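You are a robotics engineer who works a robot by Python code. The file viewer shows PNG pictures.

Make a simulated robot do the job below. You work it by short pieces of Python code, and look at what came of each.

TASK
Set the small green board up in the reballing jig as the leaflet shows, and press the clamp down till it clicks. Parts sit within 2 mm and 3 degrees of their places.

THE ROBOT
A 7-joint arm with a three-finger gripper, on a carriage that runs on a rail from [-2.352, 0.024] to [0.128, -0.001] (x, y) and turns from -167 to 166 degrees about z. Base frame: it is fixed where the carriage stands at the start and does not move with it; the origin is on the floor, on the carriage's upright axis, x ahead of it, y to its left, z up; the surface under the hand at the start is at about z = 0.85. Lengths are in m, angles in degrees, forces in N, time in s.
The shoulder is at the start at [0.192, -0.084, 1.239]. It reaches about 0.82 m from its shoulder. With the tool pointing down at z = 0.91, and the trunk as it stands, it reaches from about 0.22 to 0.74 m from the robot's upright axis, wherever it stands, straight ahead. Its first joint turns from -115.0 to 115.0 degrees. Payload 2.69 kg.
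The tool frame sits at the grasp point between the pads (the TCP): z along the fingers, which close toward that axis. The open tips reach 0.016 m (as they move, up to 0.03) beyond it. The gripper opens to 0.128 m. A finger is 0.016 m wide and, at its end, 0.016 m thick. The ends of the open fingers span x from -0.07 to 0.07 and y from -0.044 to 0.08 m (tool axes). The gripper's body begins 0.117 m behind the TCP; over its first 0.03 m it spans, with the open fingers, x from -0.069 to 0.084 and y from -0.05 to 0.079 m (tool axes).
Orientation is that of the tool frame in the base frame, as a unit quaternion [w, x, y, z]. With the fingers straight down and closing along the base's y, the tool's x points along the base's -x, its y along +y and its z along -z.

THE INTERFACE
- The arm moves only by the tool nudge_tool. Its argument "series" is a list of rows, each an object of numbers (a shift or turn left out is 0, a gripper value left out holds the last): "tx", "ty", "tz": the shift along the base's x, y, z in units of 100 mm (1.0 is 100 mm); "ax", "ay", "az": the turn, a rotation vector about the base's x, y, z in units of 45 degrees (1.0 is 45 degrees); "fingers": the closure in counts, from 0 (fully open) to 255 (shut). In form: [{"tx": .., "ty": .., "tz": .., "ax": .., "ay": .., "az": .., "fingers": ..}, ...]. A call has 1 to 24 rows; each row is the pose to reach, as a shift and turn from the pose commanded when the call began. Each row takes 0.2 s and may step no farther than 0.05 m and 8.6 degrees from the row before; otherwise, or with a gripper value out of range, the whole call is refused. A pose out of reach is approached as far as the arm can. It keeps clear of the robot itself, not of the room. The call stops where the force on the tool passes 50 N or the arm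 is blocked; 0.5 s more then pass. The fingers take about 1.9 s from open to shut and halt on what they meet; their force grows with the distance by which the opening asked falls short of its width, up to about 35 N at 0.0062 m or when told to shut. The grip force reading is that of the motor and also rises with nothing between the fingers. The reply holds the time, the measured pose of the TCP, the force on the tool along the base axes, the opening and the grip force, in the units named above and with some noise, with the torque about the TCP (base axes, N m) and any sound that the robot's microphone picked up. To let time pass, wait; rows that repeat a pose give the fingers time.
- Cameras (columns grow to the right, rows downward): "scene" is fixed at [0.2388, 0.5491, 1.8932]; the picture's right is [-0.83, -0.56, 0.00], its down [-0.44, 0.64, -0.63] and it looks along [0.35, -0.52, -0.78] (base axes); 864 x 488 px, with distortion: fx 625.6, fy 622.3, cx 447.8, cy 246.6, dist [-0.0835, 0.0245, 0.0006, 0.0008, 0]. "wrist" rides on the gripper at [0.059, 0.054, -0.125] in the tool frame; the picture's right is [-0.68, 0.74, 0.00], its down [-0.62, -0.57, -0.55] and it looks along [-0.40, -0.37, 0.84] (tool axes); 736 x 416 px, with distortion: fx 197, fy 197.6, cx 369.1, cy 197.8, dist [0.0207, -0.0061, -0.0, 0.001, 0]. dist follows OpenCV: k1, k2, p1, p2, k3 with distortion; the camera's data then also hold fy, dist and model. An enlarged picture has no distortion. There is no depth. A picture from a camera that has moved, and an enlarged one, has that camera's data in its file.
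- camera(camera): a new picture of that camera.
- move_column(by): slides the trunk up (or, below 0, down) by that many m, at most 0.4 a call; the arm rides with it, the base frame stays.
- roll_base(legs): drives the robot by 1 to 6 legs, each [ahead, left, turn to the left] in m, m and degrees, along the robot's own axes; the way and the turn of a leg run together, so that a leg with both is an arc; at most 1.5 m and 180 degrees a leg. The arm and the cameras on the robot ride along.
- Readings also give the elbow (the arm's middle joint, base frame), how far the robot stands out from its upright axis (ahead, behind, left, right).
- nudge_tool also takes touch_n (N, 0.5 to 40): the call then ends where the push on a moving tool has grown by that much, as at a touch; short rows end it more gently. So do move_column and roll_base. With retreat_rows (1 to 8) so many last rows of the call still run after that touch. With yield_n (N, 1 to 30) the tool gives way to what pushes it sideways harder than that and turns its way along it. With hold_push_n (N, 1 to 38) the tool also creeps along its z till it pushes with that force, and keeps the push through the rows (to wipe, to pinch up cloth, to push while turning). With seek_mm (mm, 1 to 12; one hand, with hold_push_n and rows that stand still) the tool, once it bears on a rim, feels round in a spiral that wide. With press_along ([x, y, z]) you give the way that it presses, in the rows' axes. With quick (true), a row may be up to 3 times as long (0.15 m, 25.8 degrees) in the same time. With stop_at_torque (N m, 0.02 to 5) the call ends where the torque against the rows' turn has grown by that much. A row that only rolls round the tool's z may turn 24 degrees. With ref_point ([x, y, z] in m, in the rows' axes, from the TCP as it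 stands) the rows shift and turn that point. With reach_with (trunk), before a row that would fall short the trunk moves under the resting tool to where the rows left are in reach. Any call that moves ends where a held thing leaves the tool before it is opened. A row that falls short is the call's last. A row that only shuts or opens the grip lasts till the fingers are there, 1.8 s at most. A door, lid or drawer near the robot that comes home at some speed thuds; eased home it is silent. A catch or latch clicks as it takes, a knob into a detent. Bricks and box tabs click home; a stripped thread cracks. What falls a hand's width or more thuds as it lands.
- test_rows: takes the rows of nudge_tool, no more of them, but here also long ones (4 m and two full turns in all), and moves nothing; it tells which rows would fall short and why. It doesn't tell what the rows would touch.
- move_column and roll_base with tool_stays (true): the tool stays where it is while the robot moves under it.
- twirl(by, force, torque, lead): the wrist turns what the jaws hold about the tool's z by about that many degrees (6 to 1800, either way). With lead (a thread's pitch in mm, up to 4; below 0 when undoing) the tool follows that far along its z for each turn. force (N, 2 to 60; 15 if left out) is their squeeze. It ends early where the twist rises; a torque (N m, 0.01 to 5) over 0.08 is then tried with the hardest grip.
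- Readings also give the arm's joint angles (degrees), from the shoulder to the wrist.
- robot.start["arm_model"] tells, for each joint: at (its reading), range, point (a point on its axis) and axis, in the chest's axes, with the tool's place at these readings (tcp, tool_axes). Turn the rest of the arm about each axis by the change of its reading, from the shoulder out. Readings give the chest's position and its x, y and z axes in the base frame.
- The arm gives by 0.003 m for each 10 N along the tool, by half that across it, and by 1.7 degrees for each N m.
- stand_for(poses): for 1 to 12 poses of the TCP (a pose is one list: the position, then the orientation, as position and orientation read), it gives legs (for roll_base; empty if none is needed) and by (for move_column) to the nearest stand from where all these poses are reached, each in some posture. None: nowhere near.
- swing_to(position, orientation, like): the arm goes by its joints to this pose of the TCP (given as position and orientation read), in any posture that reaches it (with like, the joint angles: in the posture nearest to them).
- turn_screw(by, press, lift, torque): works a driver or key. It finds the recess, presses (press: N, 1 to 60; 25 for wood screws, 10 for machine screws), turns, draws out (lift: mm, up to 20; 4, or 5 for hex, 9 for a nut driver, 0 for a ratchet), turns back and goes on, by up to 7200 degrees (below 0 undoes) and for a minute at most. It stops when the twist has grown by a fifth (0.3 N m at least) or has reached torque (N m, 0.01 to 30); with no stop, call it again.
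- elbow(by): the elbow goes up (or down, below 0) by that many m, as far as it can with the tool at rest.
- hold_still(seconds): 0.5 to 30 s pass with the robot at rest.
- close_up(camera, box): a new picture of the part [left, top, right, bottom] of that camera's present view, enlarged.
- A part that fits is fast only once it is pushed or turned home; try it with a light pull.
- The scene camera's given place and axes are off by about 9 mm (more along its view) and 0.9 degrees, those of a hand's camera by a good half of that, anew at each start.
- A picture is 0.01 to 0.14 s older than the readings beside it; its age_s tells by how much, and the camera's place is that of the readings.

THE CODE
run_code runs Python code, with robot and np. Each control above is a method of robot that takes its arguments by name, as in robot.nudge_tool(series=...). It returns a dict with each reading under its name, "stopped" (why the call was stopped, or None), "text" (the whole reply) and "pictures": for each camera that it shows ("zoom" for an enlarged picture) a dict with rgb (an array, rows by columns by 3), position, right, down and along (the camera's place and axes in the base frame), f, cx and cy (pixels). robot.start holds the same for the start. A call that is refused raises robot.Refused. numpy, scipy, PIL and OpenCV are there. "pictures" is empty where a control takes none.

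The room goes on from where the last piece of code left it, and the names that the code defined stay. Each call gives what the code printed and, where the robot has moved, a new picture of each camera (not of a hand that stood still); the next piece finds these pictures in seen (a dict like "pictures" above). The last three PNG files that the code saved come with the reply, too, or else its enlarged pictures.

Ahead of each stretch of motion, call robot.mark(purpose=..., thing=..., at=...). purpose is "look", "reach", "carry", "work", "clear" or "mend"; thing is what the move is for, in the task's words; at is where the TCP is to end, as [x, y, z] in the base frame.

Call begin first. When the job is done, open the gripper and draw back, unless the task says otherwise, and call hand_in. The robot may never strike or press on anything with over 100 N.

Request:
begin()

```text
The code runs in /workdir/runs/start0.
time_s: 0.0
position: [0.5472, -0.2252, 1.1151]
orientation: [0.0, 0.0, 1.0, 0.0]
ft_force: [-0.5, -0.7, -0.3]
moment: [-0.05, -0.01, 0.03]
width: 0.1277
grasp_force: 0.0
joint angles: [32.4, -10.7, 28.6, 95.0, -18.1, 66.2, -39.8]
elbow: [0.3506, -0.1461, 1.496]
trunk travel left (down, up): [-0.876, 0.114]
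robot x, y, heading: [-0.0022, -0.0003, -0.1]
stands out: [0.627, 2.563, 0.228, 0.285]
chest position: [-0.0001, -0.0002, 1.2598]
chest axes: [[1.0, 0.0, 0.0], [0.0, 1.0, 0.0], [0.0, 0.0, 1.0]]
at 0 s; pictures: scene, wrist
```

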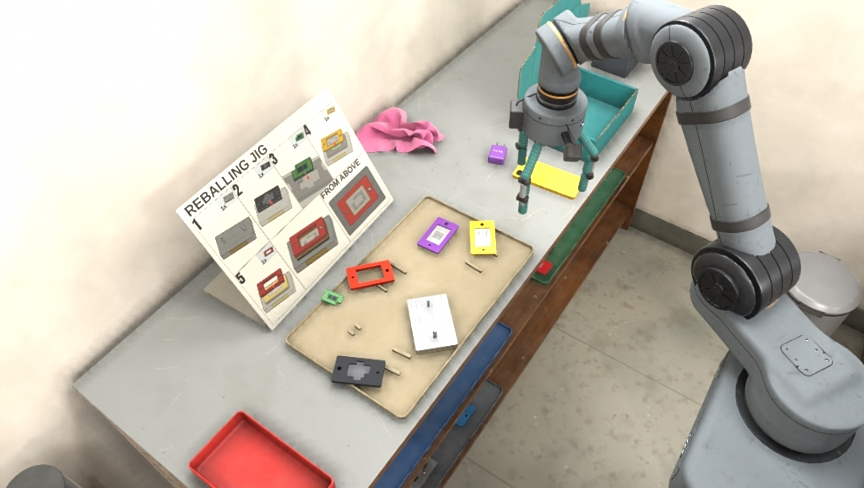

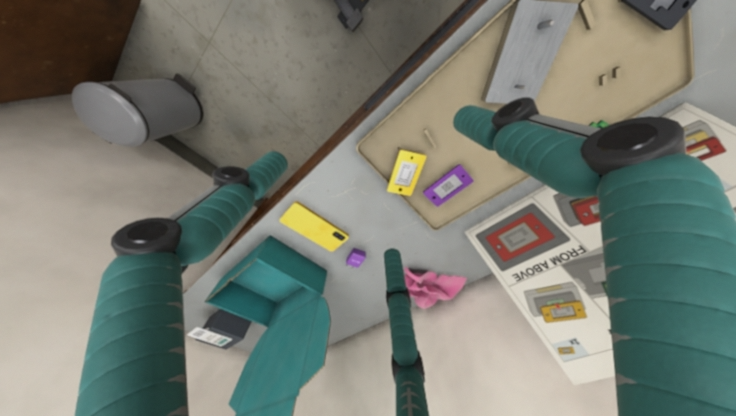

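```python
from PIL import Image
import cv2
def zoom(cam, box, name):
    r = robot.close_up(camera=cam, box=box)
    p = r['pictures']['zoom']
    Image.fromarray(p['rgb']).save(name)
    return p
z1 = zoom('scene',[165,80,405,340],'z1.png')
print({k:(v if k!='rgb' else v.shape) for k,v in z1.items()})
z2 = zoom('scene',[280,190,540,420],'z2.png')
print(robot.start.keys())
print(robot.start['arm_model'])
print({k:(v if k!='rgb' else v.shape) for k,v in robot.start['pictures']['scene'].items()})
print({k:(v if k!='rgb' else v.shape) for k,v in robot.start['pictures']['wrist'].items()})
```

```text
{'position': array([0.2388, 0.5491, 1.8932]), 'right': array([-0.8277, -0.5612,  0.    ]), 'down': array([-0.4355,  0.6423, -0.6307]), 'along': array([ 0.354, -0.522, -0.776]), 'f': 1138.8, 'cx': 734.5, 'cy': 312.2, 'age_s': 0.105, 'rgb': (486, 864, 3)}
dict_keys(['stopped', 'text', 'time_s', 'position', 'orientation', 'ft_force', 'moment', 'width', 'grasp_force', 'joint angles', 'elbow', 'trunk travel left (down, up)', 'robot x, y, heading', 'stands out', 'chest position', 'chest axes', 'pictures', 'arm_model'])
{'at': [32.45, -10.67, 28.56, 95.02, -18.05, 66.18, -39.82], 'range': [[-112.0, 112.0], [-135.0, 135.0], [-18.0, 155.0], [2.0, 147.0], [-164.0, 164.0], [-164.0, 164.0], [-172.0, 172.0]], 'point': [[0.06, 0.0, -0.1], [0.1925, -0.0842, -0.02], [0.1925, -0.0842, 0.0], [0.3487, -0.1466, 0.2355], [0.4244, -0.1769, 0.2235], [0.547, -0.2259, 0.1358], [0.547, -0.2259, 0.0658]], 'axis': [[0.0, 0.0, -1.0], [0.0, 0.0, -1.0], [0.371, 0.9286, 0.0], [0.371, 0.9286, 0.0], [0.7737, -0.3091, -0.5531], [0.5546, 0.665, -0.5002], [0.0, 0.0, -1.0]], 'slides': [False, False, False, False, False, False, False], 'tcp': [0.547, -0.2259, -0.1442], 'tool_axes': [[-1.0, 0.0, 0.0], [0.0, 1.0, 0.0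], [0.0, 0.0, -1.0]]}
{'position': array([0.2388, 0.5491, 1.8932]), 'right': array([-0.8277, -0.5612,  0.    ]), 'down': array([-0.4355,  0.6423, -0.6307]), 'along': array([ 0.354, -0.522, -0.776]), 'f': 625.6, 'cx': 447.8, 'cy': 246.6, 'fy': 622.3, 'dist': array([-0.0835,  0.0245,  0.0006,  0.0008,  0.    ]), 'model': 'radial', 'age_s': 0.105, 'rgb': (488, 864, 3)}
{'position': array([ 0.4885, -0.1713,  1.2407]), 'right': array([6.773e-01, 7.357e-01, 6.000e-04]), 'down': array([ 0.6149, -0.5666,  0.5484]), 'along': array([ 0.4038, -0.371 , -0.8362]), 'f': 197.0, 'cx': 369.1, 'cy': 197.8, 'fy': 197.6, 'dist': array([ 0.0207, -0.0061, -0.    ,  0.001 ,  0.    ]), 'model': 'radial', 'age_s': 0.046, 'rgb': (416, 736, 3)}
at 0 s; pictures: z1.png, z2.png
```

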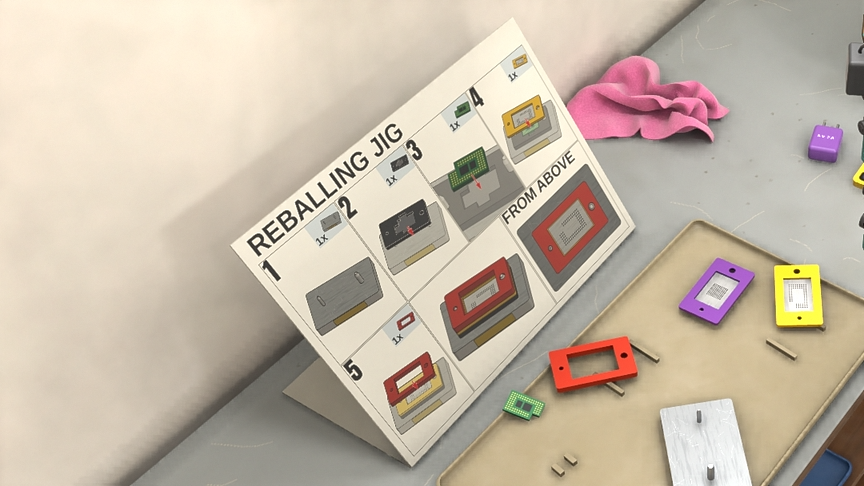

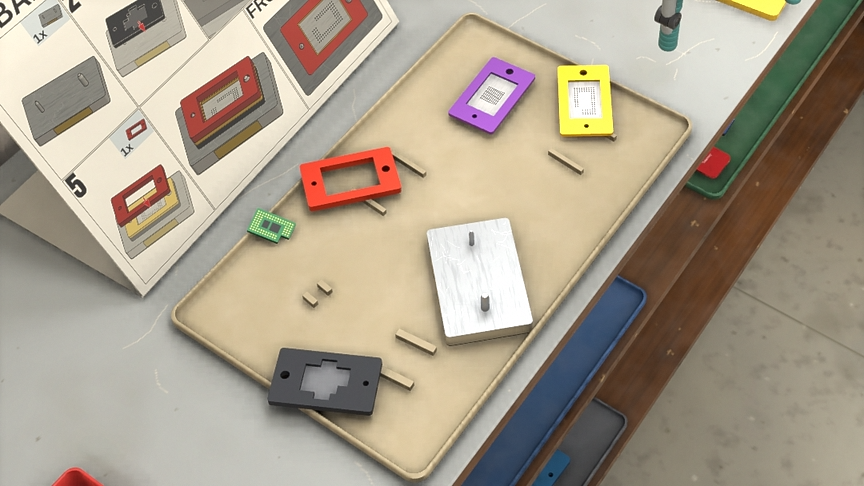

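```python
z3 = zoom('scene',[200,160,344,241],'z1.png')
z4 = zoom('scene',[260,110,404,191],'z2.png')
z5 = zoom('scene',[270,160,414,270],'z3.png')
```

```text
at 0 s; pictures: z1.png, z2.png, z3.png
```

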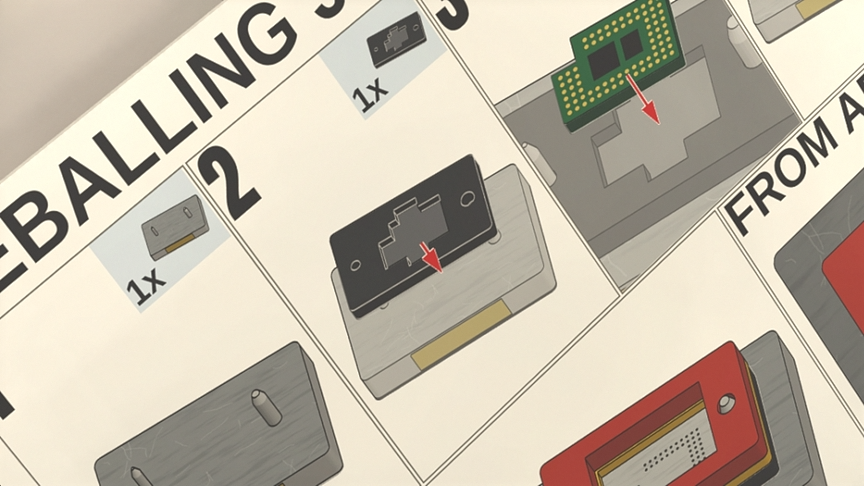

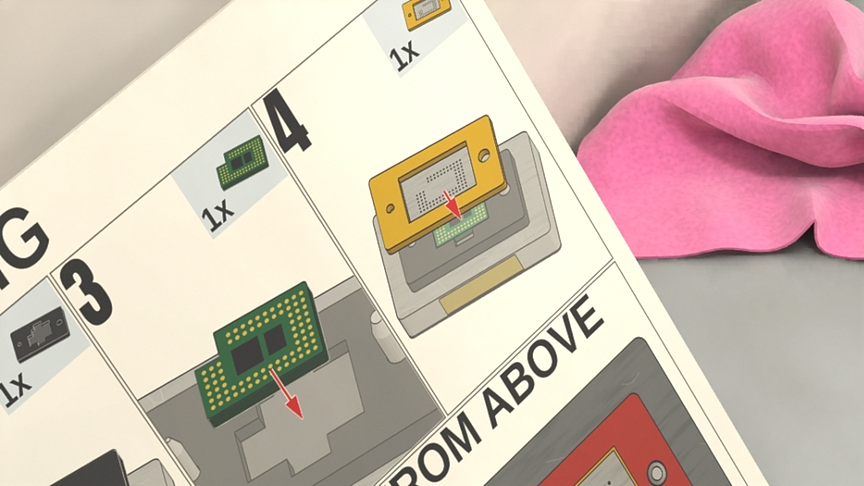

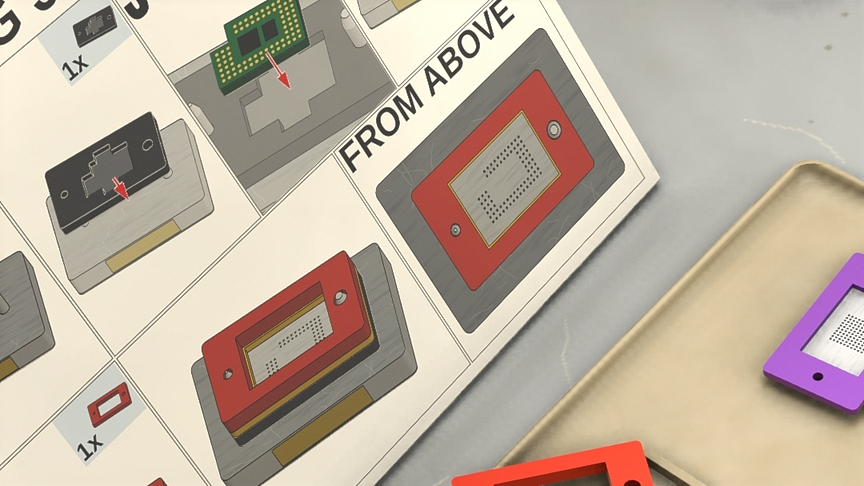

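```python
zA = zoom('scene',[320,320,464,401],'z1.png')
zB = zoom('scene',[300,245,444,326],'z2.png')
zC = zoom('scene',[390,200,534,281],'z3.png')
```

```text
at 0 s; pictures: z1.png, z2.png, z3.png
```

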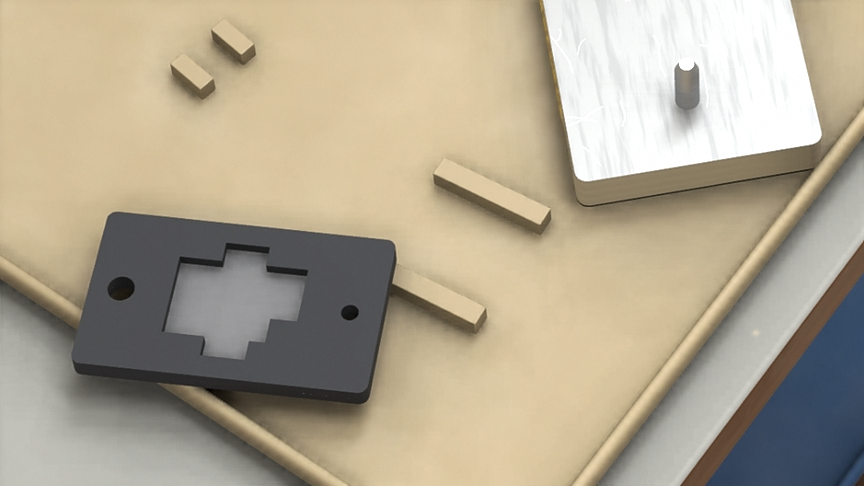

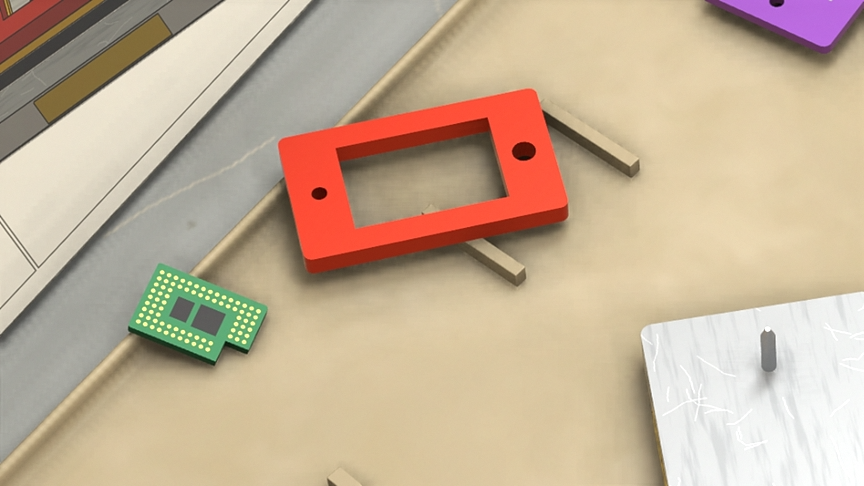

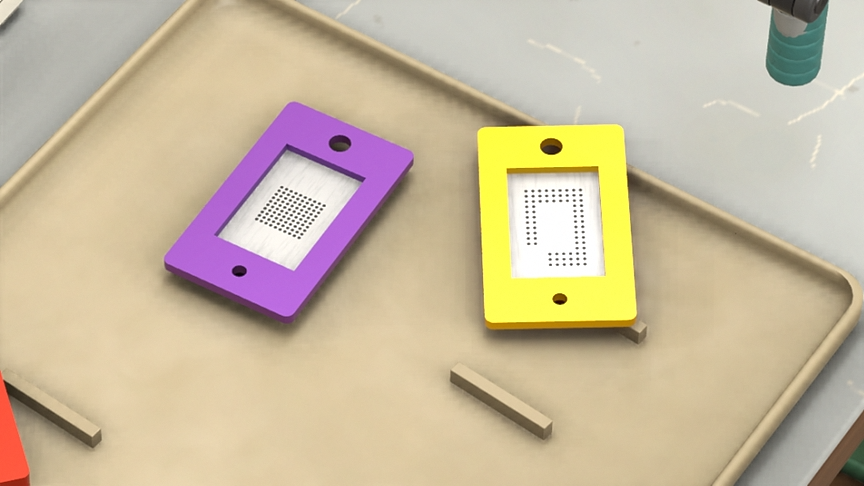

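```python
zD = zoom('scene',[360,282,504,363],'z1.png')
zE = zoom('scene',[210,235,354,316],'z2.png')
zF = zoom('wrist',[350,0,720,230],'z3.png')
```

```text
at 0 s; pictures: z1.png, z2.png, z3.png
```

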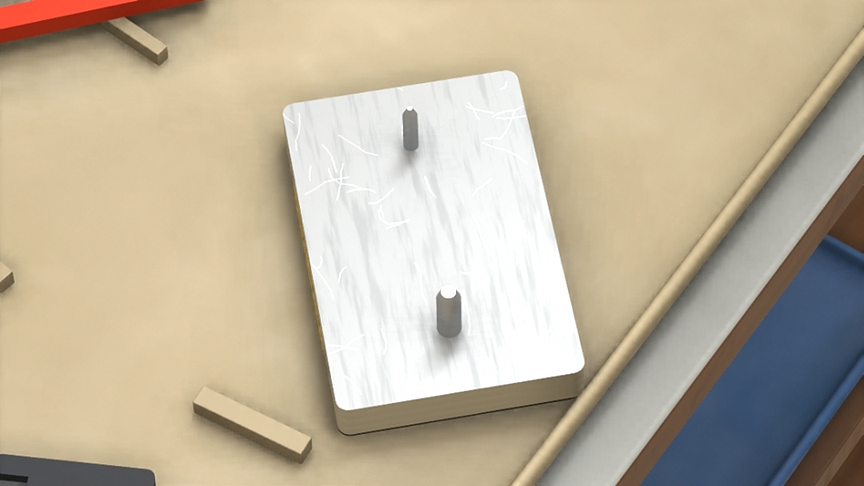

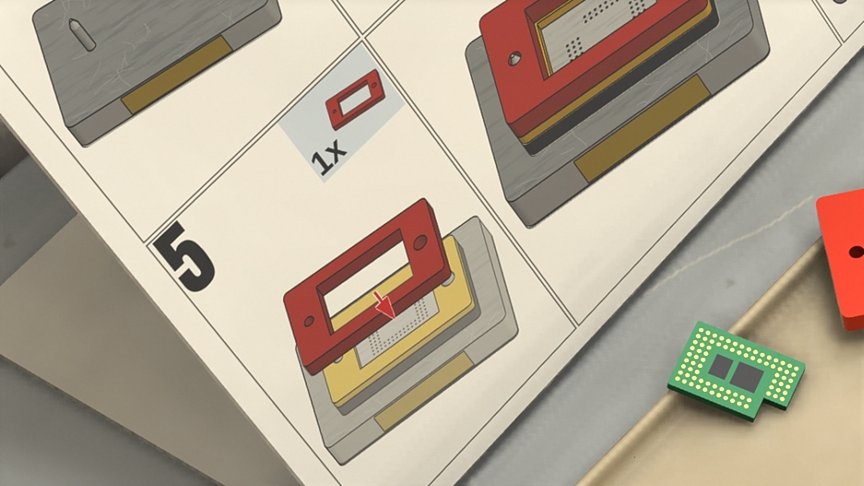

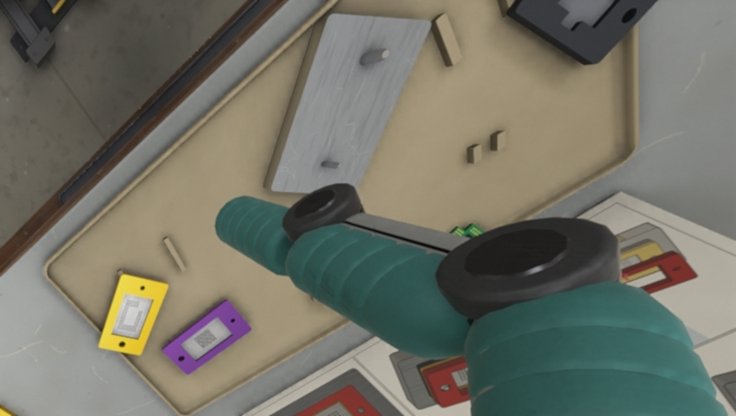

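```python
np.set_printoptions(precision=4, suppress=True, linewidth=160)
def ray(p,u,v):
    d = p['along'] + p['right']*(u-p['cx'])/p['f'] + p['down']*(v-p['cy'])/p.get('fy',p['f'])
    return np.array(p['position']), d/np.linalg.norm(d)
def bp(p,u,v,z):
    o,d = ray(p,u,v); return o + d*(z-o[2])/d[2]
for n,p in dict(A=zA,B=zB,C=zC,D=zD,F=zF).items(): print(n,p['f'],p['cx'],p['cy'],p['rgb'].shape)
def show(name,p,pts,z):
    P=np.array([bp(p,u,v,z) for u,v in pts]); print(name); print(P); print('  d',np.linalg.norm(P-np.roll(P,-1,0),axis=1))
show('nest',zA,[(108,210),(398,240),(368,394),(70,362)],0.868)
show('nest holes',zA,[(121,288),(350,312)],0.868)
show('red',zB,[(277,139),(537,87),(570,204),(305,262)],0.868)
show('red holes',zB,[(524,151),(319,193)],0.868)
show('green',zB,[(160,263),(268,306),(248,347),(226,340),(215,358),(128,325)],0.863)
show('yellow',zC,[(477,126),(624,124),(638,320),(484,323)],0.865)
show('yellow holes',zC,[(551,146),(560,298)],0.865)
show('purple holes',zC,[(340,143),(239,271)],0.858)
show('base',zD,[(282,104),(517,69),(586,371),(337,411)],0.868)
show('pins',zD,[(449,328),(411,146)],0.868)
```

```text
A 3682.2 763.8 -434.9 (486, 864, 3)
B 3713.7 884.8 9.8 (486, 864, 3)
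C 3729.6 347.3 279.9 (486, 864, 3)
D 3713.7 526.5 -211.3 (486, 864, 3)
F 350.7 66.4 358.8 (416, 736, 3)
nest
[[0.7305 0.1911 0.868 ]
 [0.6486 0.1484 0.868 ]
 [0.624  0.195  0.868 ]
 [0.7058 0.2376 0.868 ]]
  d [0.0924 0.0527 0.0923 0.0526]
nest holes
[[0.7093 0.2097 0.868 ]
 [0.6456 0.1764 0.868 ]]
  d [0.0719 0.0719]
red
[[ 0.8482  0.0251  0.868 ]
 [ 0.7877 -0.0434  0.868 ]
 [ 0.7475 -0.0096  0.868 ]
 [ 0.8068  0.0599  0.868 ]]
  d [0.0915 0.0526 0.0913 0.054 ]
red holes
[[ 0.7743 -0.0187  0.868 ]
 [ 0.8213  0.0349  0.868 ]]
  d [0.0713 0.0713]
green
[[0.8499 0.0853 0.863 ]
 [0.8082 0.0784 0.863 ]
 [0.803  0.0948 0.863 ]
 [0.8109 0.0968 0.863 ]
 [0.8093 0.1043 0.863 ]
 [0.842  0.1106 0.863 ]]
  d [0.0423 0.0172 0.0081 0.0077 0.0333 0.0264]
yellow
[[ 0.7093 -0.2296  0.865 ]
 [ 0.6651 -0.2608  0.865 ]
 [ 0.6129 -0.1849  0.865 ]
 [ 0.6571 -0.1534  0.865 ]]
  d [0.0541 0.0921 0.0543 0.0925]
yellow holes
[[ 0.6816 -0.2366  0.865 ]
 [ 0.6409 -0.178   0.865 ]]
  d [0.0714 0.0714]
purple holes
[[ 0.7498 -0.1996  0.858 ]
 [ 0.7455 -0.1289  0.858 ]]
  d [0.0708 0.0708]
base
[[ 0.6979  0.017   0.868 ]
 [ 0.6412 -0.0385  0.868 ]
 [ 0.5581  0.0449  0.868 ]
 [ 0.6147  0.1006  0.868 ]]
  d [0.0795 0.1178 0.0794 0.1179]
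pins
[[0.6028 0.0563 0.868 ]
 [0.6528 0.0066 0.868 ]]
  d [0.0705 0.0705]
at 0 s; pictures: none, as the robot has not moved
```

```python
zG = zoom('scene',[440,90,680,225],'z1.png')
zH = zoom('scene',[485,140,629,221],'z2.png')
zI = zoom('wrist',[200,80,560,300],'z3.png')
```

```text
at 0 s; pictures: z1.png, z2.png, z3.png
```

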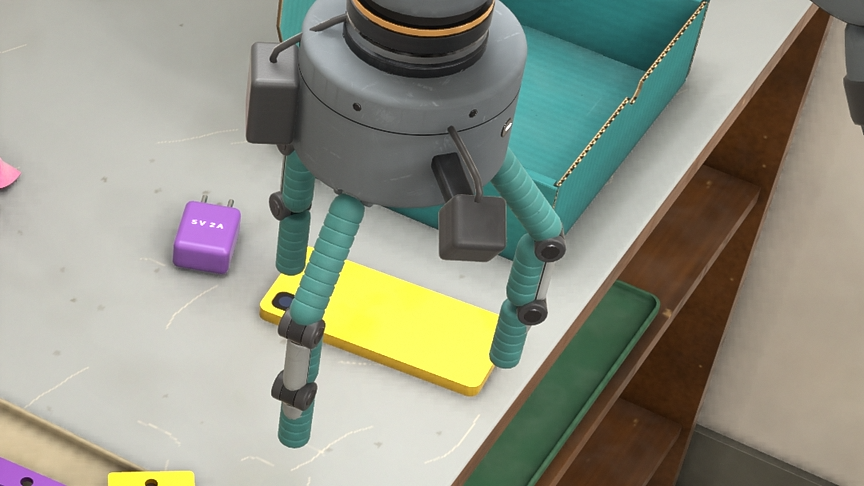

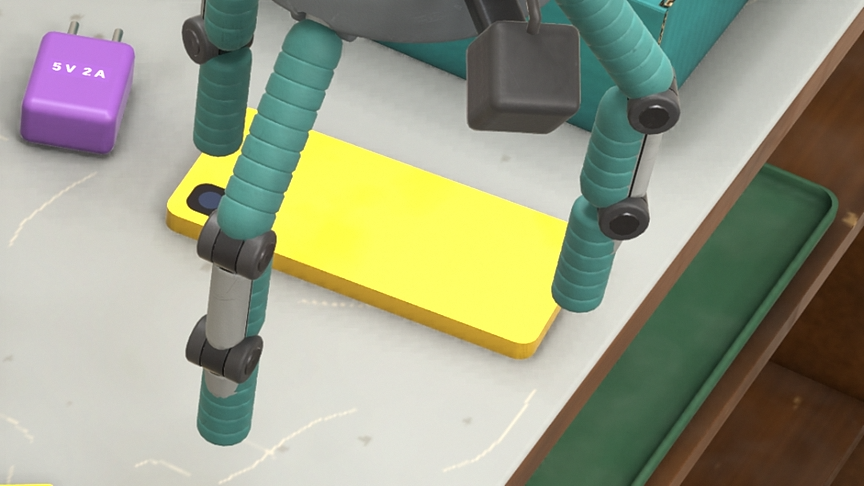

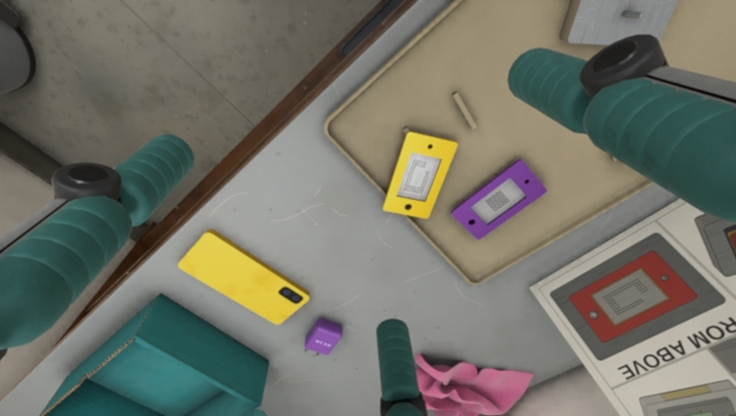

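```python
from scipy.spatial.transform import Rotation as Rot
def q2R(q): return Rot.from_quat([q[1],q[2],q[3],q[0]]).as_matrix()
def R2q(R):
    q=Rot.from_matrix(R).as_quat(); return [q[3],q[0],q[1],q[2]]
def proj(p,X):
    X=np.atleast_2d(X)-p['position']
    x=X@p['right']; y=X@p['down']; z=X@p['along']
    a=x/z;b=y/z
    if 'dist' in p:
        k1,k2,p1,p2,k3=p['dist']; r2=a*a+b*b; s=1+k1*r2+k2*r2*r2+k3*r2**3
        a,b=a*s+2*p1*a*b+p2*(r2+2*a*a), b*s+p1*(r2+2*b*b)+2*p2*a*b
    return np.c_[p['cx']+p['f']*a, p['cy']+p.get('fy',p['f'])*b]
def drawpoly(img,uv,col=(255,0,0),closed=True,s=1):
    cv2.polylines(img,[np.round((uv*s+(s-1)/2)*16).astype(np.int32)],closed,col,1,cv2.LINE_AA,4)
def finger_rings(pos,R,width,tip):
    out=[]
    t=np.linspace(0,2*np.pi,40)
    for a in (90,210,330):
        c=(width/2+0.008)*np.array([np.cos(np.radians(a)),np.sin(np.radians(a)),0])
        for dz in (0,-0.02):
            P=c+np.c_[0.008*np.cos(t),0.008*np.sin(t),np.full_like(t,tip+dz)]
            out.append(P@R.T+pos)
    return out
pos0=np.array(robot.start['position']);R0=q2R(robot.start['orientation'])
for p,n in ((zH,'z1.png'),(zI,'z2.png')):
    im=p['rgb'].copy()
    for P in finger_rings(pos0,R0,0.1277,0.016): drawpoly(im,proj(p,P))
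    Image.fromarray(im).save(n)
```

```text
at 0 s; pictures: z1.png, z2.png
```

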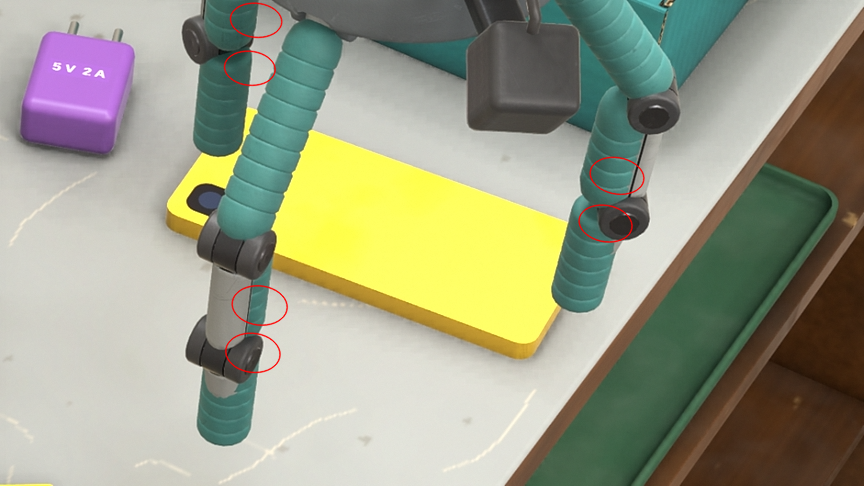

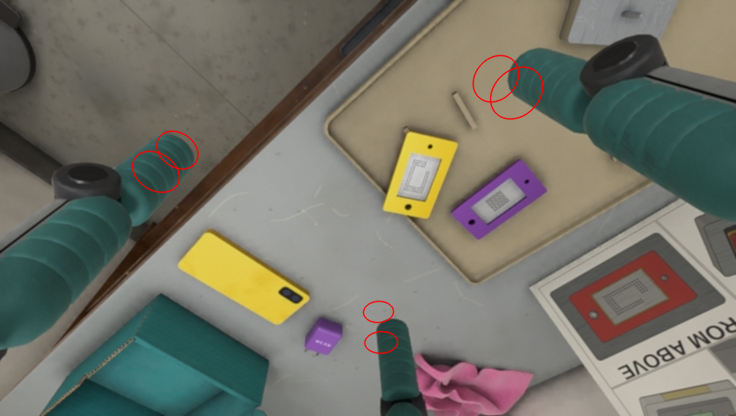

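```python
import time
ps=[]
t=time.time()
for i in range(8):
    r=robot.camera(camera='wrist'); p=r['pictures']['wrist']; ps.append(np.r_[p['position'],p['right'],p['along']])
print(time.time()-t); print(r.keys()); print(r['text']); print(np.array(ps))
w1=zoom('wrist',[365,140,488,209],'z1.png')
w2=zoom('wrist',[440,0,640,113],'z2.png')
w3=zoom('wrist',[570,0,736,94],'z3.png')
for p in (w1,w2,w3): print(p['f'],p['cx'],p['cy'],p['position'])
```

```text
4.752590894699097
dict_keys(['stopped', 'text', 'taken', 'pictures'])
taken
[[ 0.4885 -0.1713  1.2407  0.6773  0.7357  0.0006  0.4038 -0.371  -0.8362]
 [ 0.4885 -0.1713  1.2407  0.6773  0.7357  0.0006  0.4038 -0.371  -0.8362]
 [ 0.4885 -0.1713  1.2407  0.6773  0.7357  0.0006  0.4038 -0.371  -0.8362]
 [ 0.4885 -0.1713  1.2407  0.6773  0.7357  0.0006  0.4038 -0.371  -0.8362]
 [ 0.4885 -0.1713  1.2407  0.6773  0.7357  0.0006  0.4038 -0.371  -0.8362]
 [ 0.4885 -0.1713  1.2407  0.6773  0.7357  0.0006  0.4038 -0.371  -0.8362]
 [ 0.4885 -0.1713  1.2407  0.6773  0.7357  0.0006  0.4038 -0.371  -0.8362]
 [ 0.4885 -0.1713  1.2407  0.6773  0.7357  0.0006  0.4038 -0.371  -0.8362]]
1188.1 24.6 347.6 [ 0.4885 -0.1713  1.2407]
732.4 -257.6 724.0 [ 0.4885 -0.1713  1.2407]
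790.1 -789.1 822.5 [ 0.4885 -0.1713  1.2407]
at 0 s; pictures: z1.png, z2.png, z3.png
```

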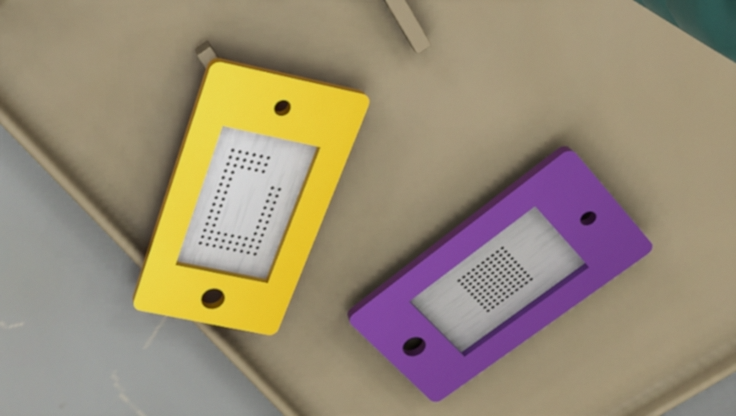

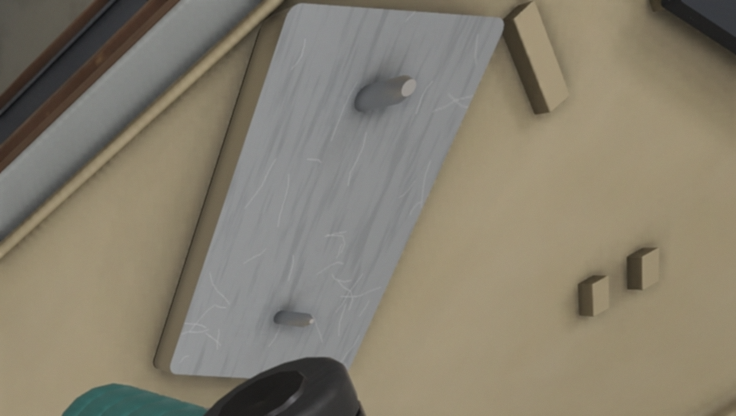

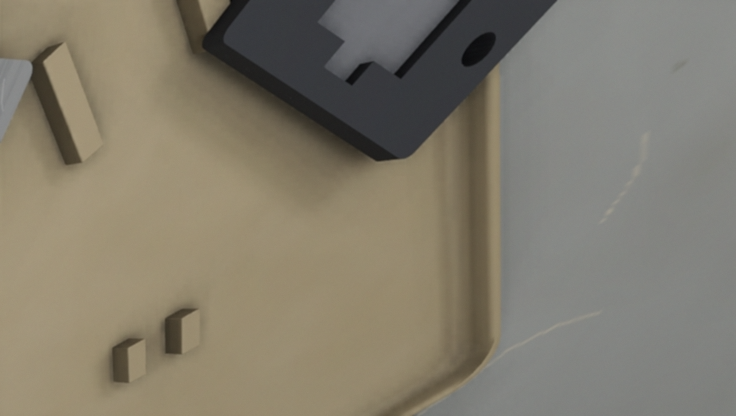

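```python
w4=zoom('wrist',[200,135,323,204],'z1.png')
w5=zoom('wrist',[425,90,548,159],'z2.png')
w6=zoom('wrist',[335,235,458,304],'z3.png')
```

```text
at 0 s; pictures: z1.png, z2.png, z3.png
```

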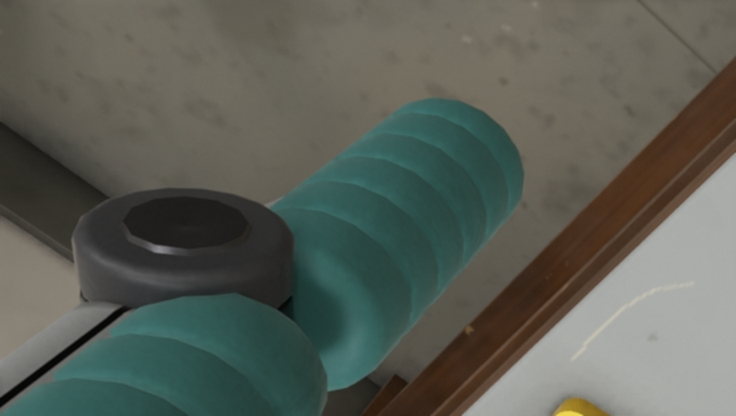

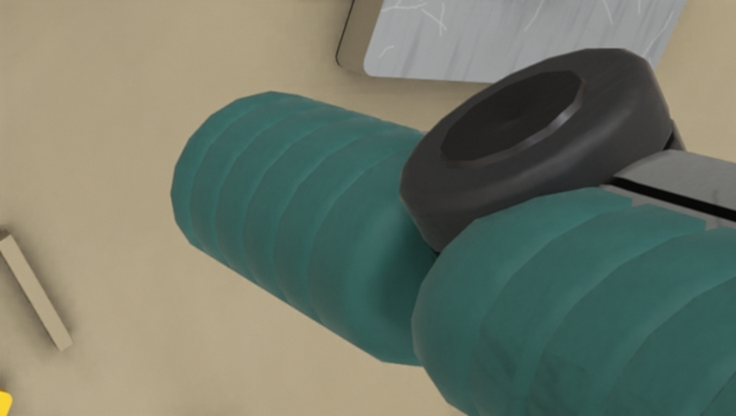

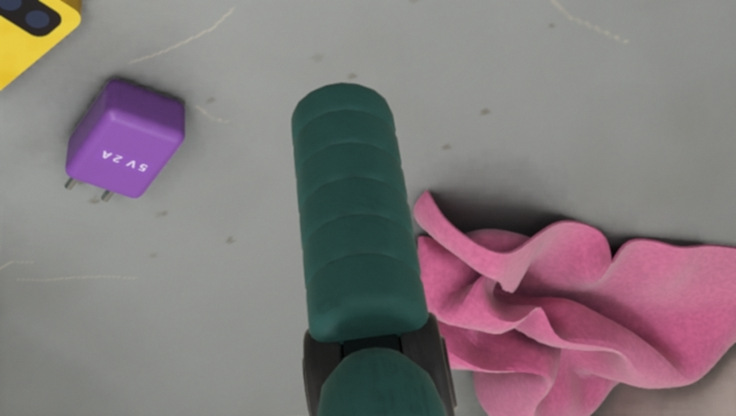

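```python
src = r'''
import numpy as np, cv2
from PIL import Image
from scipy.spatial.transform import Rotation as Rot
from scipy.optimize import least_squares
from scipy.ndimage import map_coordinates, gaussian_filter
def rv(v): return cv2.Rodrigues(np.asarray(v,float))[0]
def eul(a): # yaw, pitch, roll (rad)
    return rv([0,0,a[0]])@rv([0,a[1],0])@rv([a[2],0,0])
def pose(v): return np.array(v[:3]), eul(v[3:6])
def unpose(t,R): return np.r_[t,Rot.from_matrix(R).as_euler('ZYX')]
def orth(M):
    u,s,vt=np.linalg.svd(M); return u@vt
def tcp_of(P,st):
    t,R=STOPS[st]['pos'],STOPS[st]['R']
    d=P.get('e_'+st)
    if d is not None: return t+d[:3], rv(d[3:])@R
    return t,R
def cam_of(P,v):
    if v['cam']=='scene':
        c=P['sc']; R=SC_R@rv(c[3:6]); return SC_T+SC_R@c[:3], R, 1+c[6]
    c=P['wc']; t,Rt=tcp_of(P,v['st'])
    return t+Rt@(WC_T+WC_R@c[:3]), Rt@WC_R@rv(c[3:6]), 1+c[6]
def prj(P,v,X,cam=None):
    o,R,s=cam or cam_of(P,v); Y=(np.atleast_2d(X)-o)@R
    return np.c_[v['cx']+s*v['f']*Y[:,0]/Y[:,2], v['cy']+s*v['f']*Y[:,1]/Y[:,2]]
def back(P,v,u,w,z):
    o,R,s=cam_of(P,v); d=R@np.array([(u-v['cx'])/v['f']/s,(w-v['cy'])/v['f']/s,1]); return o+d*(z-o[2])/d[2]
'''
exec(src)
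ps_=robot.start['pictures']['scene']; pw_=robot.start['pictures']['wrist']
SC_T=np.array(ps_['position']); SC_R=orth(np.c_[ps_['right'],ps_['down'],ps_['along']])
WC_T=R0.T@(pw_['position']-pos0); WC_R=orth(R0.T@np.c_[pw_['right'],pw_['down'],pw_['along']])
STOPS={'s0':dict(pos=pos0,R=R0,width=0.1277)}
def mkview(p,cam,st): return dict(rgb=p['rgb'],f=p['f'],cx=p['cx'],cy=p['cy'],cam=cam,st=st)
V={}
for n in 'zA zB zC zD zH z2'.split(): V[n]=mkview(globals()[n],'scene','s0')
for n in 'w1 w2 w3 w4 w5 w6'.split(): V[n]=mkview(globals()[n],'wrist','s0')
pts=[[('zC',551,146),('w1',213,298)],[('zC',560,298),('w1',282,107)],[('zC',340,143),('w1',414,346)],[('zC',239,271),('w1',588,218)],
[('zD',448,292),('w2',408,87)],[('zD',410,108),('w2',311,321)],[('zA',121,288),('w3',479,49)],[('zH',79,70),('w6',124,161)]]
fing={90:[('zH',224,425),('w5',245,170)],330:[('zH',578,293),('w4',462,158)],210:[('zH',219,137),('w6',343,125)]}
P={'sc':np.zeros(7),'wc':np.zeros(7)}
X0=np.array([back(P,V[o[0][0]],o[0][1],o[0][2],0.87) for o in pts])
def res(x):
    P={'sc':np.r_[x[:6],0],'wc':np.r_[x[6:12],0]}; X=x[12:].reshape(-1,3); r=[]
    for i,o in enumerate(pts):
        for n,u,w in o: r+=list((prj(P,V[n],X[i])[0]-[u,w])/1.0)
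    for a,o in fing.items():
        c=pos0+R0@np.array([0.072*np.cos(np.radians(a)),0.072*np.sin(np.radians(a)),0.014])
        for n,u,w in o: r+=list((prj(P,V[n],c)[0]-[u,w])/3.0)
    r+=list(x[:3]/[0.009,0.009,0.015])+list(x[3:6]/np.radians(0.9))+list(x[6:9]/0.005)+list(x[9:12]/np.radians(0.5))
    return np.array(r)
s=least_squares(res,np.r_[np.zeros(12),X0.ravel()],x_scale=0.001)
print(s.x[:3],np.degrees(s.x[3:6]),s.x[6:9],np.degrees(s.x[9:12])); print(s.x[12:].reshape(-1,3)); print(s.fun.round(1))
P={'sc':np.r_[s.x[:6],0],'wc':np.r_[s.x[6:12],0]}
```

```text
[-0.0076 -0.0114  0.0048] [0.604  0.8565 0.1127] [-0.0056 -0.0008  0.0138] [ 0.9246 -0.0372 -0.0254]
[[ 0.6892 -0.2732  0.8645]
 [ 0.6486 -0.2135  0.8635]
 [ 0.756  -0.2323  0.8624]
 [ 0.7519 -0.1602  0.8624]
 [ 0.6108  0.0275  0.8904]
 [ 0.6614 -0.0243  0.8897]
 [ 0.7186  0.1819  0.8692]
 [ 0.781  -0.4975  0.8704]]
[ 0.1  0.1  0.   0.1  0.3  0.3  0.2  0.3  0.   0.   0.   0.  -0.1 -0.1 -0.  -0.1  0.2  0.2  0.2  0.3 -0.1 -0.1 -0.1 -0.2 -0.1 -0.2 -0.1 -0.2  0.  -0.1  0.
 -0.1  0.1 -0.3  0.6  0.9 -0.7  0.  -0.9  0.3 -0.3 -0.2 -0.1 -2.1 -0.8 -1.3  0.3  0.7  1.   0.1 -1.1 -0.2  2.8  1.8 -0.1 -0.1]
at 0 s; pictures: none, as the robot has not moved
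```

```python
src2 = r'''
def seg(a,b,n,m=0.08):
    a=np.array(a,float);b=np.array(b,float); s=np.linspace(m,1-m,n)[:,None]
    d=(b-a)/np.linalg.norm(b-a); return a+s*(b-a), np.tile(d,(n,1))
def arc(c,r,a0,a1,n):
    t=np.linspace(a0,a1,n,endpoint=False)+(a1-a0)/n/2
    return np.array(c)+np.c_[r*np.cos(t),r*np.sin(t),0*t], np.c_[-np.sin(t),np.cos(t),0*t]
def cat(L): return np.vstack([a for a,b in L]),np.vstack([b for a,b in L])
def rrect(L,W,r,z,nl=24,nw=14,nc=3):
    a,b=L/2,W/2;h=np.pi/2
    return cat([seg((a,-b+r,z),(a,b-r,z),nw,.02),arc((a-r,b-r,z),r,0,h,nc),seg((a-r,b,z),(-a+r,b,z),nl,.02),arc((-a+r,b-r,z),r,h,2*h,nc),
      seg((-a,b-r,z),(-a,-b+r,z),nw,.02),arc((-a+r,-b+r,z),r,2*h,3*h,nc),seg((-a+r,-b,z),(a-r,-b,z),nl,.02),arc((a-r,-b+r,z),r,3*h,4*h,nc)])
def poly(v,z,ns,m=0.15):
    return cat([seg((*v[i],z),(*v[(i+1)%len(v)],z),ns[i],m) for i in range(len(v))])
def facing(X,T,c,th=0.2):
    N=np.c_[T[:,1],-T[:,0],0*T[:,0]]; d=c-X; d/=np.linalg.norm(d,axis=1)[:,None]
    return (N*d).sum(1)>th
def grazing(X,T,c):
    N=np.c_[T[:,1],-T[:,0],0*T[:,0]]; d=c-X; d/=np.linalg.norm(d,axis=1)[:,None]; q=(N*d).sum(1)
    return (q>0)&(q<0.12)
def pack(L):
    return np.vstack([l[0] for l in L]),np.vstack([l[1] for l in L]),np.concatenate([l[2] if len(l)>2 else np.ones(len(l[0]),bool) for l in L])
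def plate_common(P,T,c,hk):
    L,W,r,s=P['dp']; r1,r2=P[hk]
    X,Tn=rrect(L,W,r,-T); X0,T0=rrect(L,W,r,0)
    return [(X0,T0,~grazing(X0,T0,c)),(X,Tn,facing(X,Tn,c)),arc((s/2,0,0),r1,0,2*np.pi,20),arc((-s/2,0,0),r2,0,2*np.pi,16)]
def pocket_v(P):
    T,a,b,nx,ny,cc,d=P['dn']
    return [(a,-b),(a,b),(cc,b),(cc,d),(-cc,d),(-cc,b),(-nx,b),(-nx,ny),(-a,ny),(-a,-b),(-cc,-b),(-cc,-d),(cc,-d),(cc,-b)]
def m_nest(P,c):
    return pack(plate_common(P,P['dn'][0],c,'hn')+[poly(pocket_v(P),0,[10,5,2,5,2,2,3,3,7,5,2,5,2,5],.25)])
def rect(a,b,z): return poly([(a,-b),(a,b),(-a,b),(-a,-b)],z,[10,14,10,14],.08)
def m_yellow(P,c): T,a,b=P['dy']; return pack(plate_common(P,T,c,'hy')+[rect(a,b,0)])
def m_red(P,c): T,a,b=P['dr']; return pack(plate_common(P,T,c,'hr')+[rect(a,b,0)])
def board_v(P):
    T,a,b,nx,ny=P['dg']; return [(a,-b),(a,b),(-nx,b),(-nx,ny),(-a,ny),(-a,-b)]
def m_green(P,c):
    v=board_v(P); ns=[14,18,4,4,10,22]; X,Tn=poly(v,-P['dg'][0],ns); X0,T0=poly(v,0,ns)
    return pack([(X0,T0,~grazing(X0,T0,c)),(X,Tn,facing(X,Tn,c))])
def cyl(cx,cy,r,z0,z1,c,n=8):
    d=c[:2]-[cx,cy]; D=np.linalg.norm(d); a=np.arctan2(d[1],d[0]); b=np.arccos(min(r/D,1)); out=[]
    for sgn in (1,-1):
        x,y=cx+r*np.cos(a+sgn*b),cy+r*np.sin(a+sgn*b); out.append(seg((x,y,z0),(x,y,z1),n,0))
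    return out
def m_base(P,c):
    L,W,r,T=P['db']; R1,R2,H,t1,t2=P['dpin']; s=P['dp'][3]
    X,Tn=rrect(L,W,r,-T); X0,T0=rrect(L,W,r,0)
    return pack([(X0,T0,~grazing(X0,T0,c)),(X,Tn,facing(X,Tn,c))]+cyl(s/2,0,R1,0.006,H-0.006,c)+cyl(-s/2,0,R2,0.006,H-0.006,c)+[arc((s/2,0,H),t1,0,2*np.pi,12),arc((-s/2,0,H),t2,0,2*np.pi,8)])
MOD=dict(nest=m_nest,yellow=m_yellow,purple=m_yellow,red=m_red,green=m_green,base=m_base)
def objpose(P,key,v):
    t,R=pose(P[key])
    if '@h' in key:   # held: pose is given in the tool frame flipped about y
        tt,Rt=tcp_of(P,v['st']); F=np.diag([-1.,1,-1]); return tt+Rt@F@t, Rt@F@R
    return t,R
def model_uv(P,key,v,tang=False):
    cam=cam_of(P,v); t,R=objpose(P,key,v)
    X,T,vis=MOD[key.split('@')[0]](P,R.T@(cam[0]-t)); Xw=X@R.T+t; uv=prj(P,v,Xw,cam)
    if not tang: return uv
    d=prj(P,v,Xw+1e-4*T@R.T,cam)-uv; d/=np.linalg.norm(d,axis=1)[:,None]
    return uv,np.c_[-d[:,1],d[:,0]],vis,Xw
def prep(v):
    if 'g' not in v:
        v['g']=gaussian_filter((v['rgb']/255.).astype(np.float32),(0.7,0.7,0))*255
    return v['g']
def assoc(P,key,vn,k,minc=2.0):
    v=V[vn]; g=prep(v); uv,n,vis,Xw=model_uv(P,key,v,True); H,W=g.shape[:2]
    vis=vis&(uv[:,0]>k+2)&(uv[:,0]<W-k-3)&(uv[:,1]>k+2)&(uv[:,1]<H-k-3)
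    m=occ_mask(P,key,vn)
    if m is not None:
        ii=np.clip(np.round(uv).astype(int),0,[W-1,H-1]); vis&=~m[ii[:,1],ii[:,0]]
    idx=np.where(vis)[0]
    if len(idx)==0: return idx,np.zeros((0,2)),np.zeros((0,2))
    s=np.arange(-k-1,k+1.01,0.25); tt=np.c_[n[idx,1],-n[idx,0]]; prof=0
    for o in (-1.5,0,1.5):
        q=uv[idx,None,:]+s[None,:,None]*n[idx,None,:]+o*tt[:,None,:]
        prof=prof+np.stack([map_coordinates(g[...,c],[q[...,1],q[...,0]],order=1,mode='nearest') for c in range(3)],-1)/3
    G=np.linalg.norm(prof[:,4:]-prof[:,:-4],axis=2); ss=s[2:-2]
    G=gaussian_filter(G,(0,1.5))
    j=np.argmax(G*np.exp(-0.5*(ss/(0.8*k))**2),1)
    ar=np.arange(len(j))
    for _ in range(6):
        jj=np.clip(j,1,len(ss)-2); j=jj+(G[ar,jj+1]>G[ar,jj]).astype(int)-((G[ar,jj-1]>G[ar,jj])&~(G[ar,jj+1]>G[ar,jj])).astype(int)
    ok=(j>0)&(j<len(ss)-1); j=np.clip(j,1,len(ss)-2); a,b,c=G[ar,j-1],G[ar,j],G[ar,j+1]
    off=ss[j]+0.25*np.clip(0.5*(a-c)/(a-2*b+c-1e-9),-1,1); ok&=b>minc
    return idx[ok],(uv[idx]+off[:,None]*n[idx])[ok],n[idx][ok]
def occ_mask(P,key,vn): return V[vn].get('mask')
PRI={}
def fit(P,obs,free,ks=(8,4,2.5),extra=None,verbose=True):
    P={k:np.array(v,float) for k,v in P.items()}
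    sl={};i=0
    for k in free: sl[k]=slice(i,i+len(P[k])); i+=len(P[k])
    N=i
    class Tr(dict):
        def __getitem__(s,k): s.used.add(k); return dict.__getitem__(s,k)
        def get(s,k,d=None): s.used.add(k); return dict.get(s,k,d)
    for k_ in ks:
        A=[assoc(P,key,vn,k_) for key,vn in obs]
        fs=[(lambda Q,key=key,vn=vn,a=a:((model_uv(Q,key,V[vn])[a[0]]-a[1])*a[2]).sum(1)) for (key,vn),a in zip(obs,A)]
        nf=len(fs); fs+=list(extra or [])
        for it in range(3):
            Hs=np.zeros((N,N));gs=np.zeros(N);stats=[]
            for fi,f in enumerate(fs):
                Q=Tr(P);Q.used=set(); r=f(Q); stats.append(r)
                if len(r)==0: continue
                cols=[];J=[]
                for k in free:
                    if k in Q.used:
                        for c in range(len(P[k])):
                            Q2=dict(P);Q2[k]=P[k].copy();Q2[k][c]+=1e-6; J.append((f(Q2)-r)/1e-6); cols.append(sl[k].start+c)
                if not cols: continue
                J=np.array(J).T; w=1/(1+(r/(0.25*k_))**2) if fi<nf else 1/(1+(r/4)**2)
                Hs[np.ix_(cols,cols)]+=J.T@(J*w[:,None]); gs[cols]+=J.T@(w*r)
            for k in free:
                if k in PRI: mu,sg=PRI[k]
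                elif k.startswith('e_'): mu,sg=PRI['e_']
                else: mu,sg=P[k],np.array([0.02,0.02,0.02,0.3,0.3,0.3]) if (len(P[k])==6 and k.split('@')[0] in MOD) else np.full(len(P[k]),0.003)
                ii=np.arange(sl[k].start,sl[k].stop); Hs[ii,ii]+=1/np.array(sg)**2; gs[ii]+=(P[k]-mu)/np.array(sg)**2
            d=-np.linalg.solve(Hs,gs)
            for k in free: P[k]=P[k]+d[sl[k]]
    sd=np.sqrt(np.diag(np.linalg.inv(Hs))); fit.sd={k:sd[sl[k]] for k in free}; fit.stats=stats
    if verbose: print(' | '.join('%s/%s n%d %.2f'%(key,vn,len(r),1.48*np.median(abs(r)) if len(r) else 0) for (key,vn),r in zip(obs,stats)))
    return P
def overlay(P,vn,keys,name,s=1,crop=None):
    v=V[vn]; im=cv2.resize(v['rgb'],None,fx=s,fy=s,interpolation=cv2.INTER_CUBIC)
    for key in keys:
        uv,n,vis,_=model_uv(P,key,v,True)
        m=occ_mask(P,key,vn)
        if m is not None:
            ii=np.clip(np.round(uv).astype(int),0,[m.shape[1]-1,m.shape[0]-1]); vis=vis&~m[ii[:,1],ii[:,0]]
        for q in uv[vis]:
            if np.all(np.abs(q)<5000): cv2.circle(im,tuple(int(x) for x in np.round((q*s+(s-1)/2)*16)),20,(255,0,255) if not key.startswith(('red','purple')) else (0,255,255),-1,cv2.LINE_AA,4)
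    if crop: im=im[crop[1]*s:crop[3]*s,crop[0]*s:crop[2]*s]
    if name: Image.fromarray(im).save(name)
    return im
def pp(P,keys):
    for k in keys:
        x=P[k]; sd=getattr(fit,'sd',{}).get(k)
        sc=np.array([1000]*3+[57.296]*3+[100]*(len(x)-6)) if (k.split('@')[0] in MOD or k in('sc','wc') or k.startswith('e_')) else 1000
        print(k,np.round(x*sc,2),'' if sd is None else '+- '+str(np.round(sd*sc,2)))
'''
exec(src2)
def init2(vn,big,small,z):
    a=back(P,V[vn],*big,z);b=back(P,V[vn],*small,z); return np.r_[(a+b)/2,np.arctan2(*(a-b)[[1,0]]),0,0],np.linalg.norm(a-b)
P['nest'],d1=init2('zA',(121,288),(350,312),0.869)
P['red'],d2=init2('zB',(524,151),(319,193),0.87)
P['yellow'],d3=init2('zC',(551,146),(560,298),0.864)
P['purple'],d4=init2('zC',(340,143),(239,271),0.8624)
P['base'],d5=init2('zD',(449,328),(411,146),0.869)
print(d1,d2,d3,d4,d5)
def local(key,vn,pts):
    t,R=pose(P[key]); return np.array([R.T@(back(P,V[vn],u,w,t[2])-t) for u,w in pts])[:,:2]*1000
print(local('nest','zA',[(179,257),(223,260),(226,243),(269,248),(266,266),(309,270),(299,322),(271,319),(265,343),(249,341),(245,360),(201,355),(204,336),(162,331),(108,210),(398,240),(368,394),(70,362)]).round(1).tolist())
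print(local('red','zB',[(336,148),(488,118),(508,197),(356,228),(277,139),(537,87),(570,204),(305,262)]).round(1).tolist())
print(local('yellow','zC',[(506,168),(598,166),(605,276),(511,278),(477,126),(624,124),(638,320),(484,323)]).round(1).tolist())
print(local('base','zD',[(282,104),(517,69),(586,371),(337,411)]).round(1).tolist())
g=np.array([back(P,V['zB'],u,w,0.862) for u,w in [(160,263),(268,306),(248,347),(226,340),(215,358),(128,325)]])
P['green']=np.r_[(g[1]+g[5])/2,np.arctan2(*(g[0]-g[1])[[1,0]]),0,0]
print(local('green','zB',[(160,263),(268,306),(248,347),(226,340),(215,358),(128,325)]).round(1).tolist())
```

```text
0.07223635650088485 0.07191653761743819 0.073062899576334 0.07215202789110389 0.0715174635128638
[[20.5, -12.7], [6.6, -13.3], [6.9, -19.3], [-6.9, -19.1], [-7.2, -12.8], [-20.8, -12.9], [-21.1, 5.2], [-12.3, 5.2], [-12.1, 13.5], [-7.0, 13.4], [-7.1, 19.9], [6.7, 19.8], [7.1, 13.3], [20.3, 13.1], [46.3, -26.6], [-46.5, -26.6], [-46.6, 26.8], [46.0, 26.7]]
[[-27.0, 17.9], [26.7, 17.5], [26.6, -18.2], [-26.2, -18.0], [-46.2, 27.0], [46.1, 26.8], [46.6, -26.5], [-45.4, -27.8]]
[[25.6, 17.1], [26.6, -17.0], [-26.3, -16.7], [-27.2, 17.2], [46.5, 27.2], [47.5, -27.8], [-46.7, -27.4], [-48.1, 27.7]]
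[[-60.4, -39.7], [-60.1, 40.6], [59.4, 40.1], [59.2, -40.1]]
[[23.2, -13.3], [-19.4, -13.3], [-21.9, 4.1], [-13.7, 4.7], [-14.2, 12.6], [19.4, 13.3]]
at 0 s; pictures: none, as the robot has not moved
```

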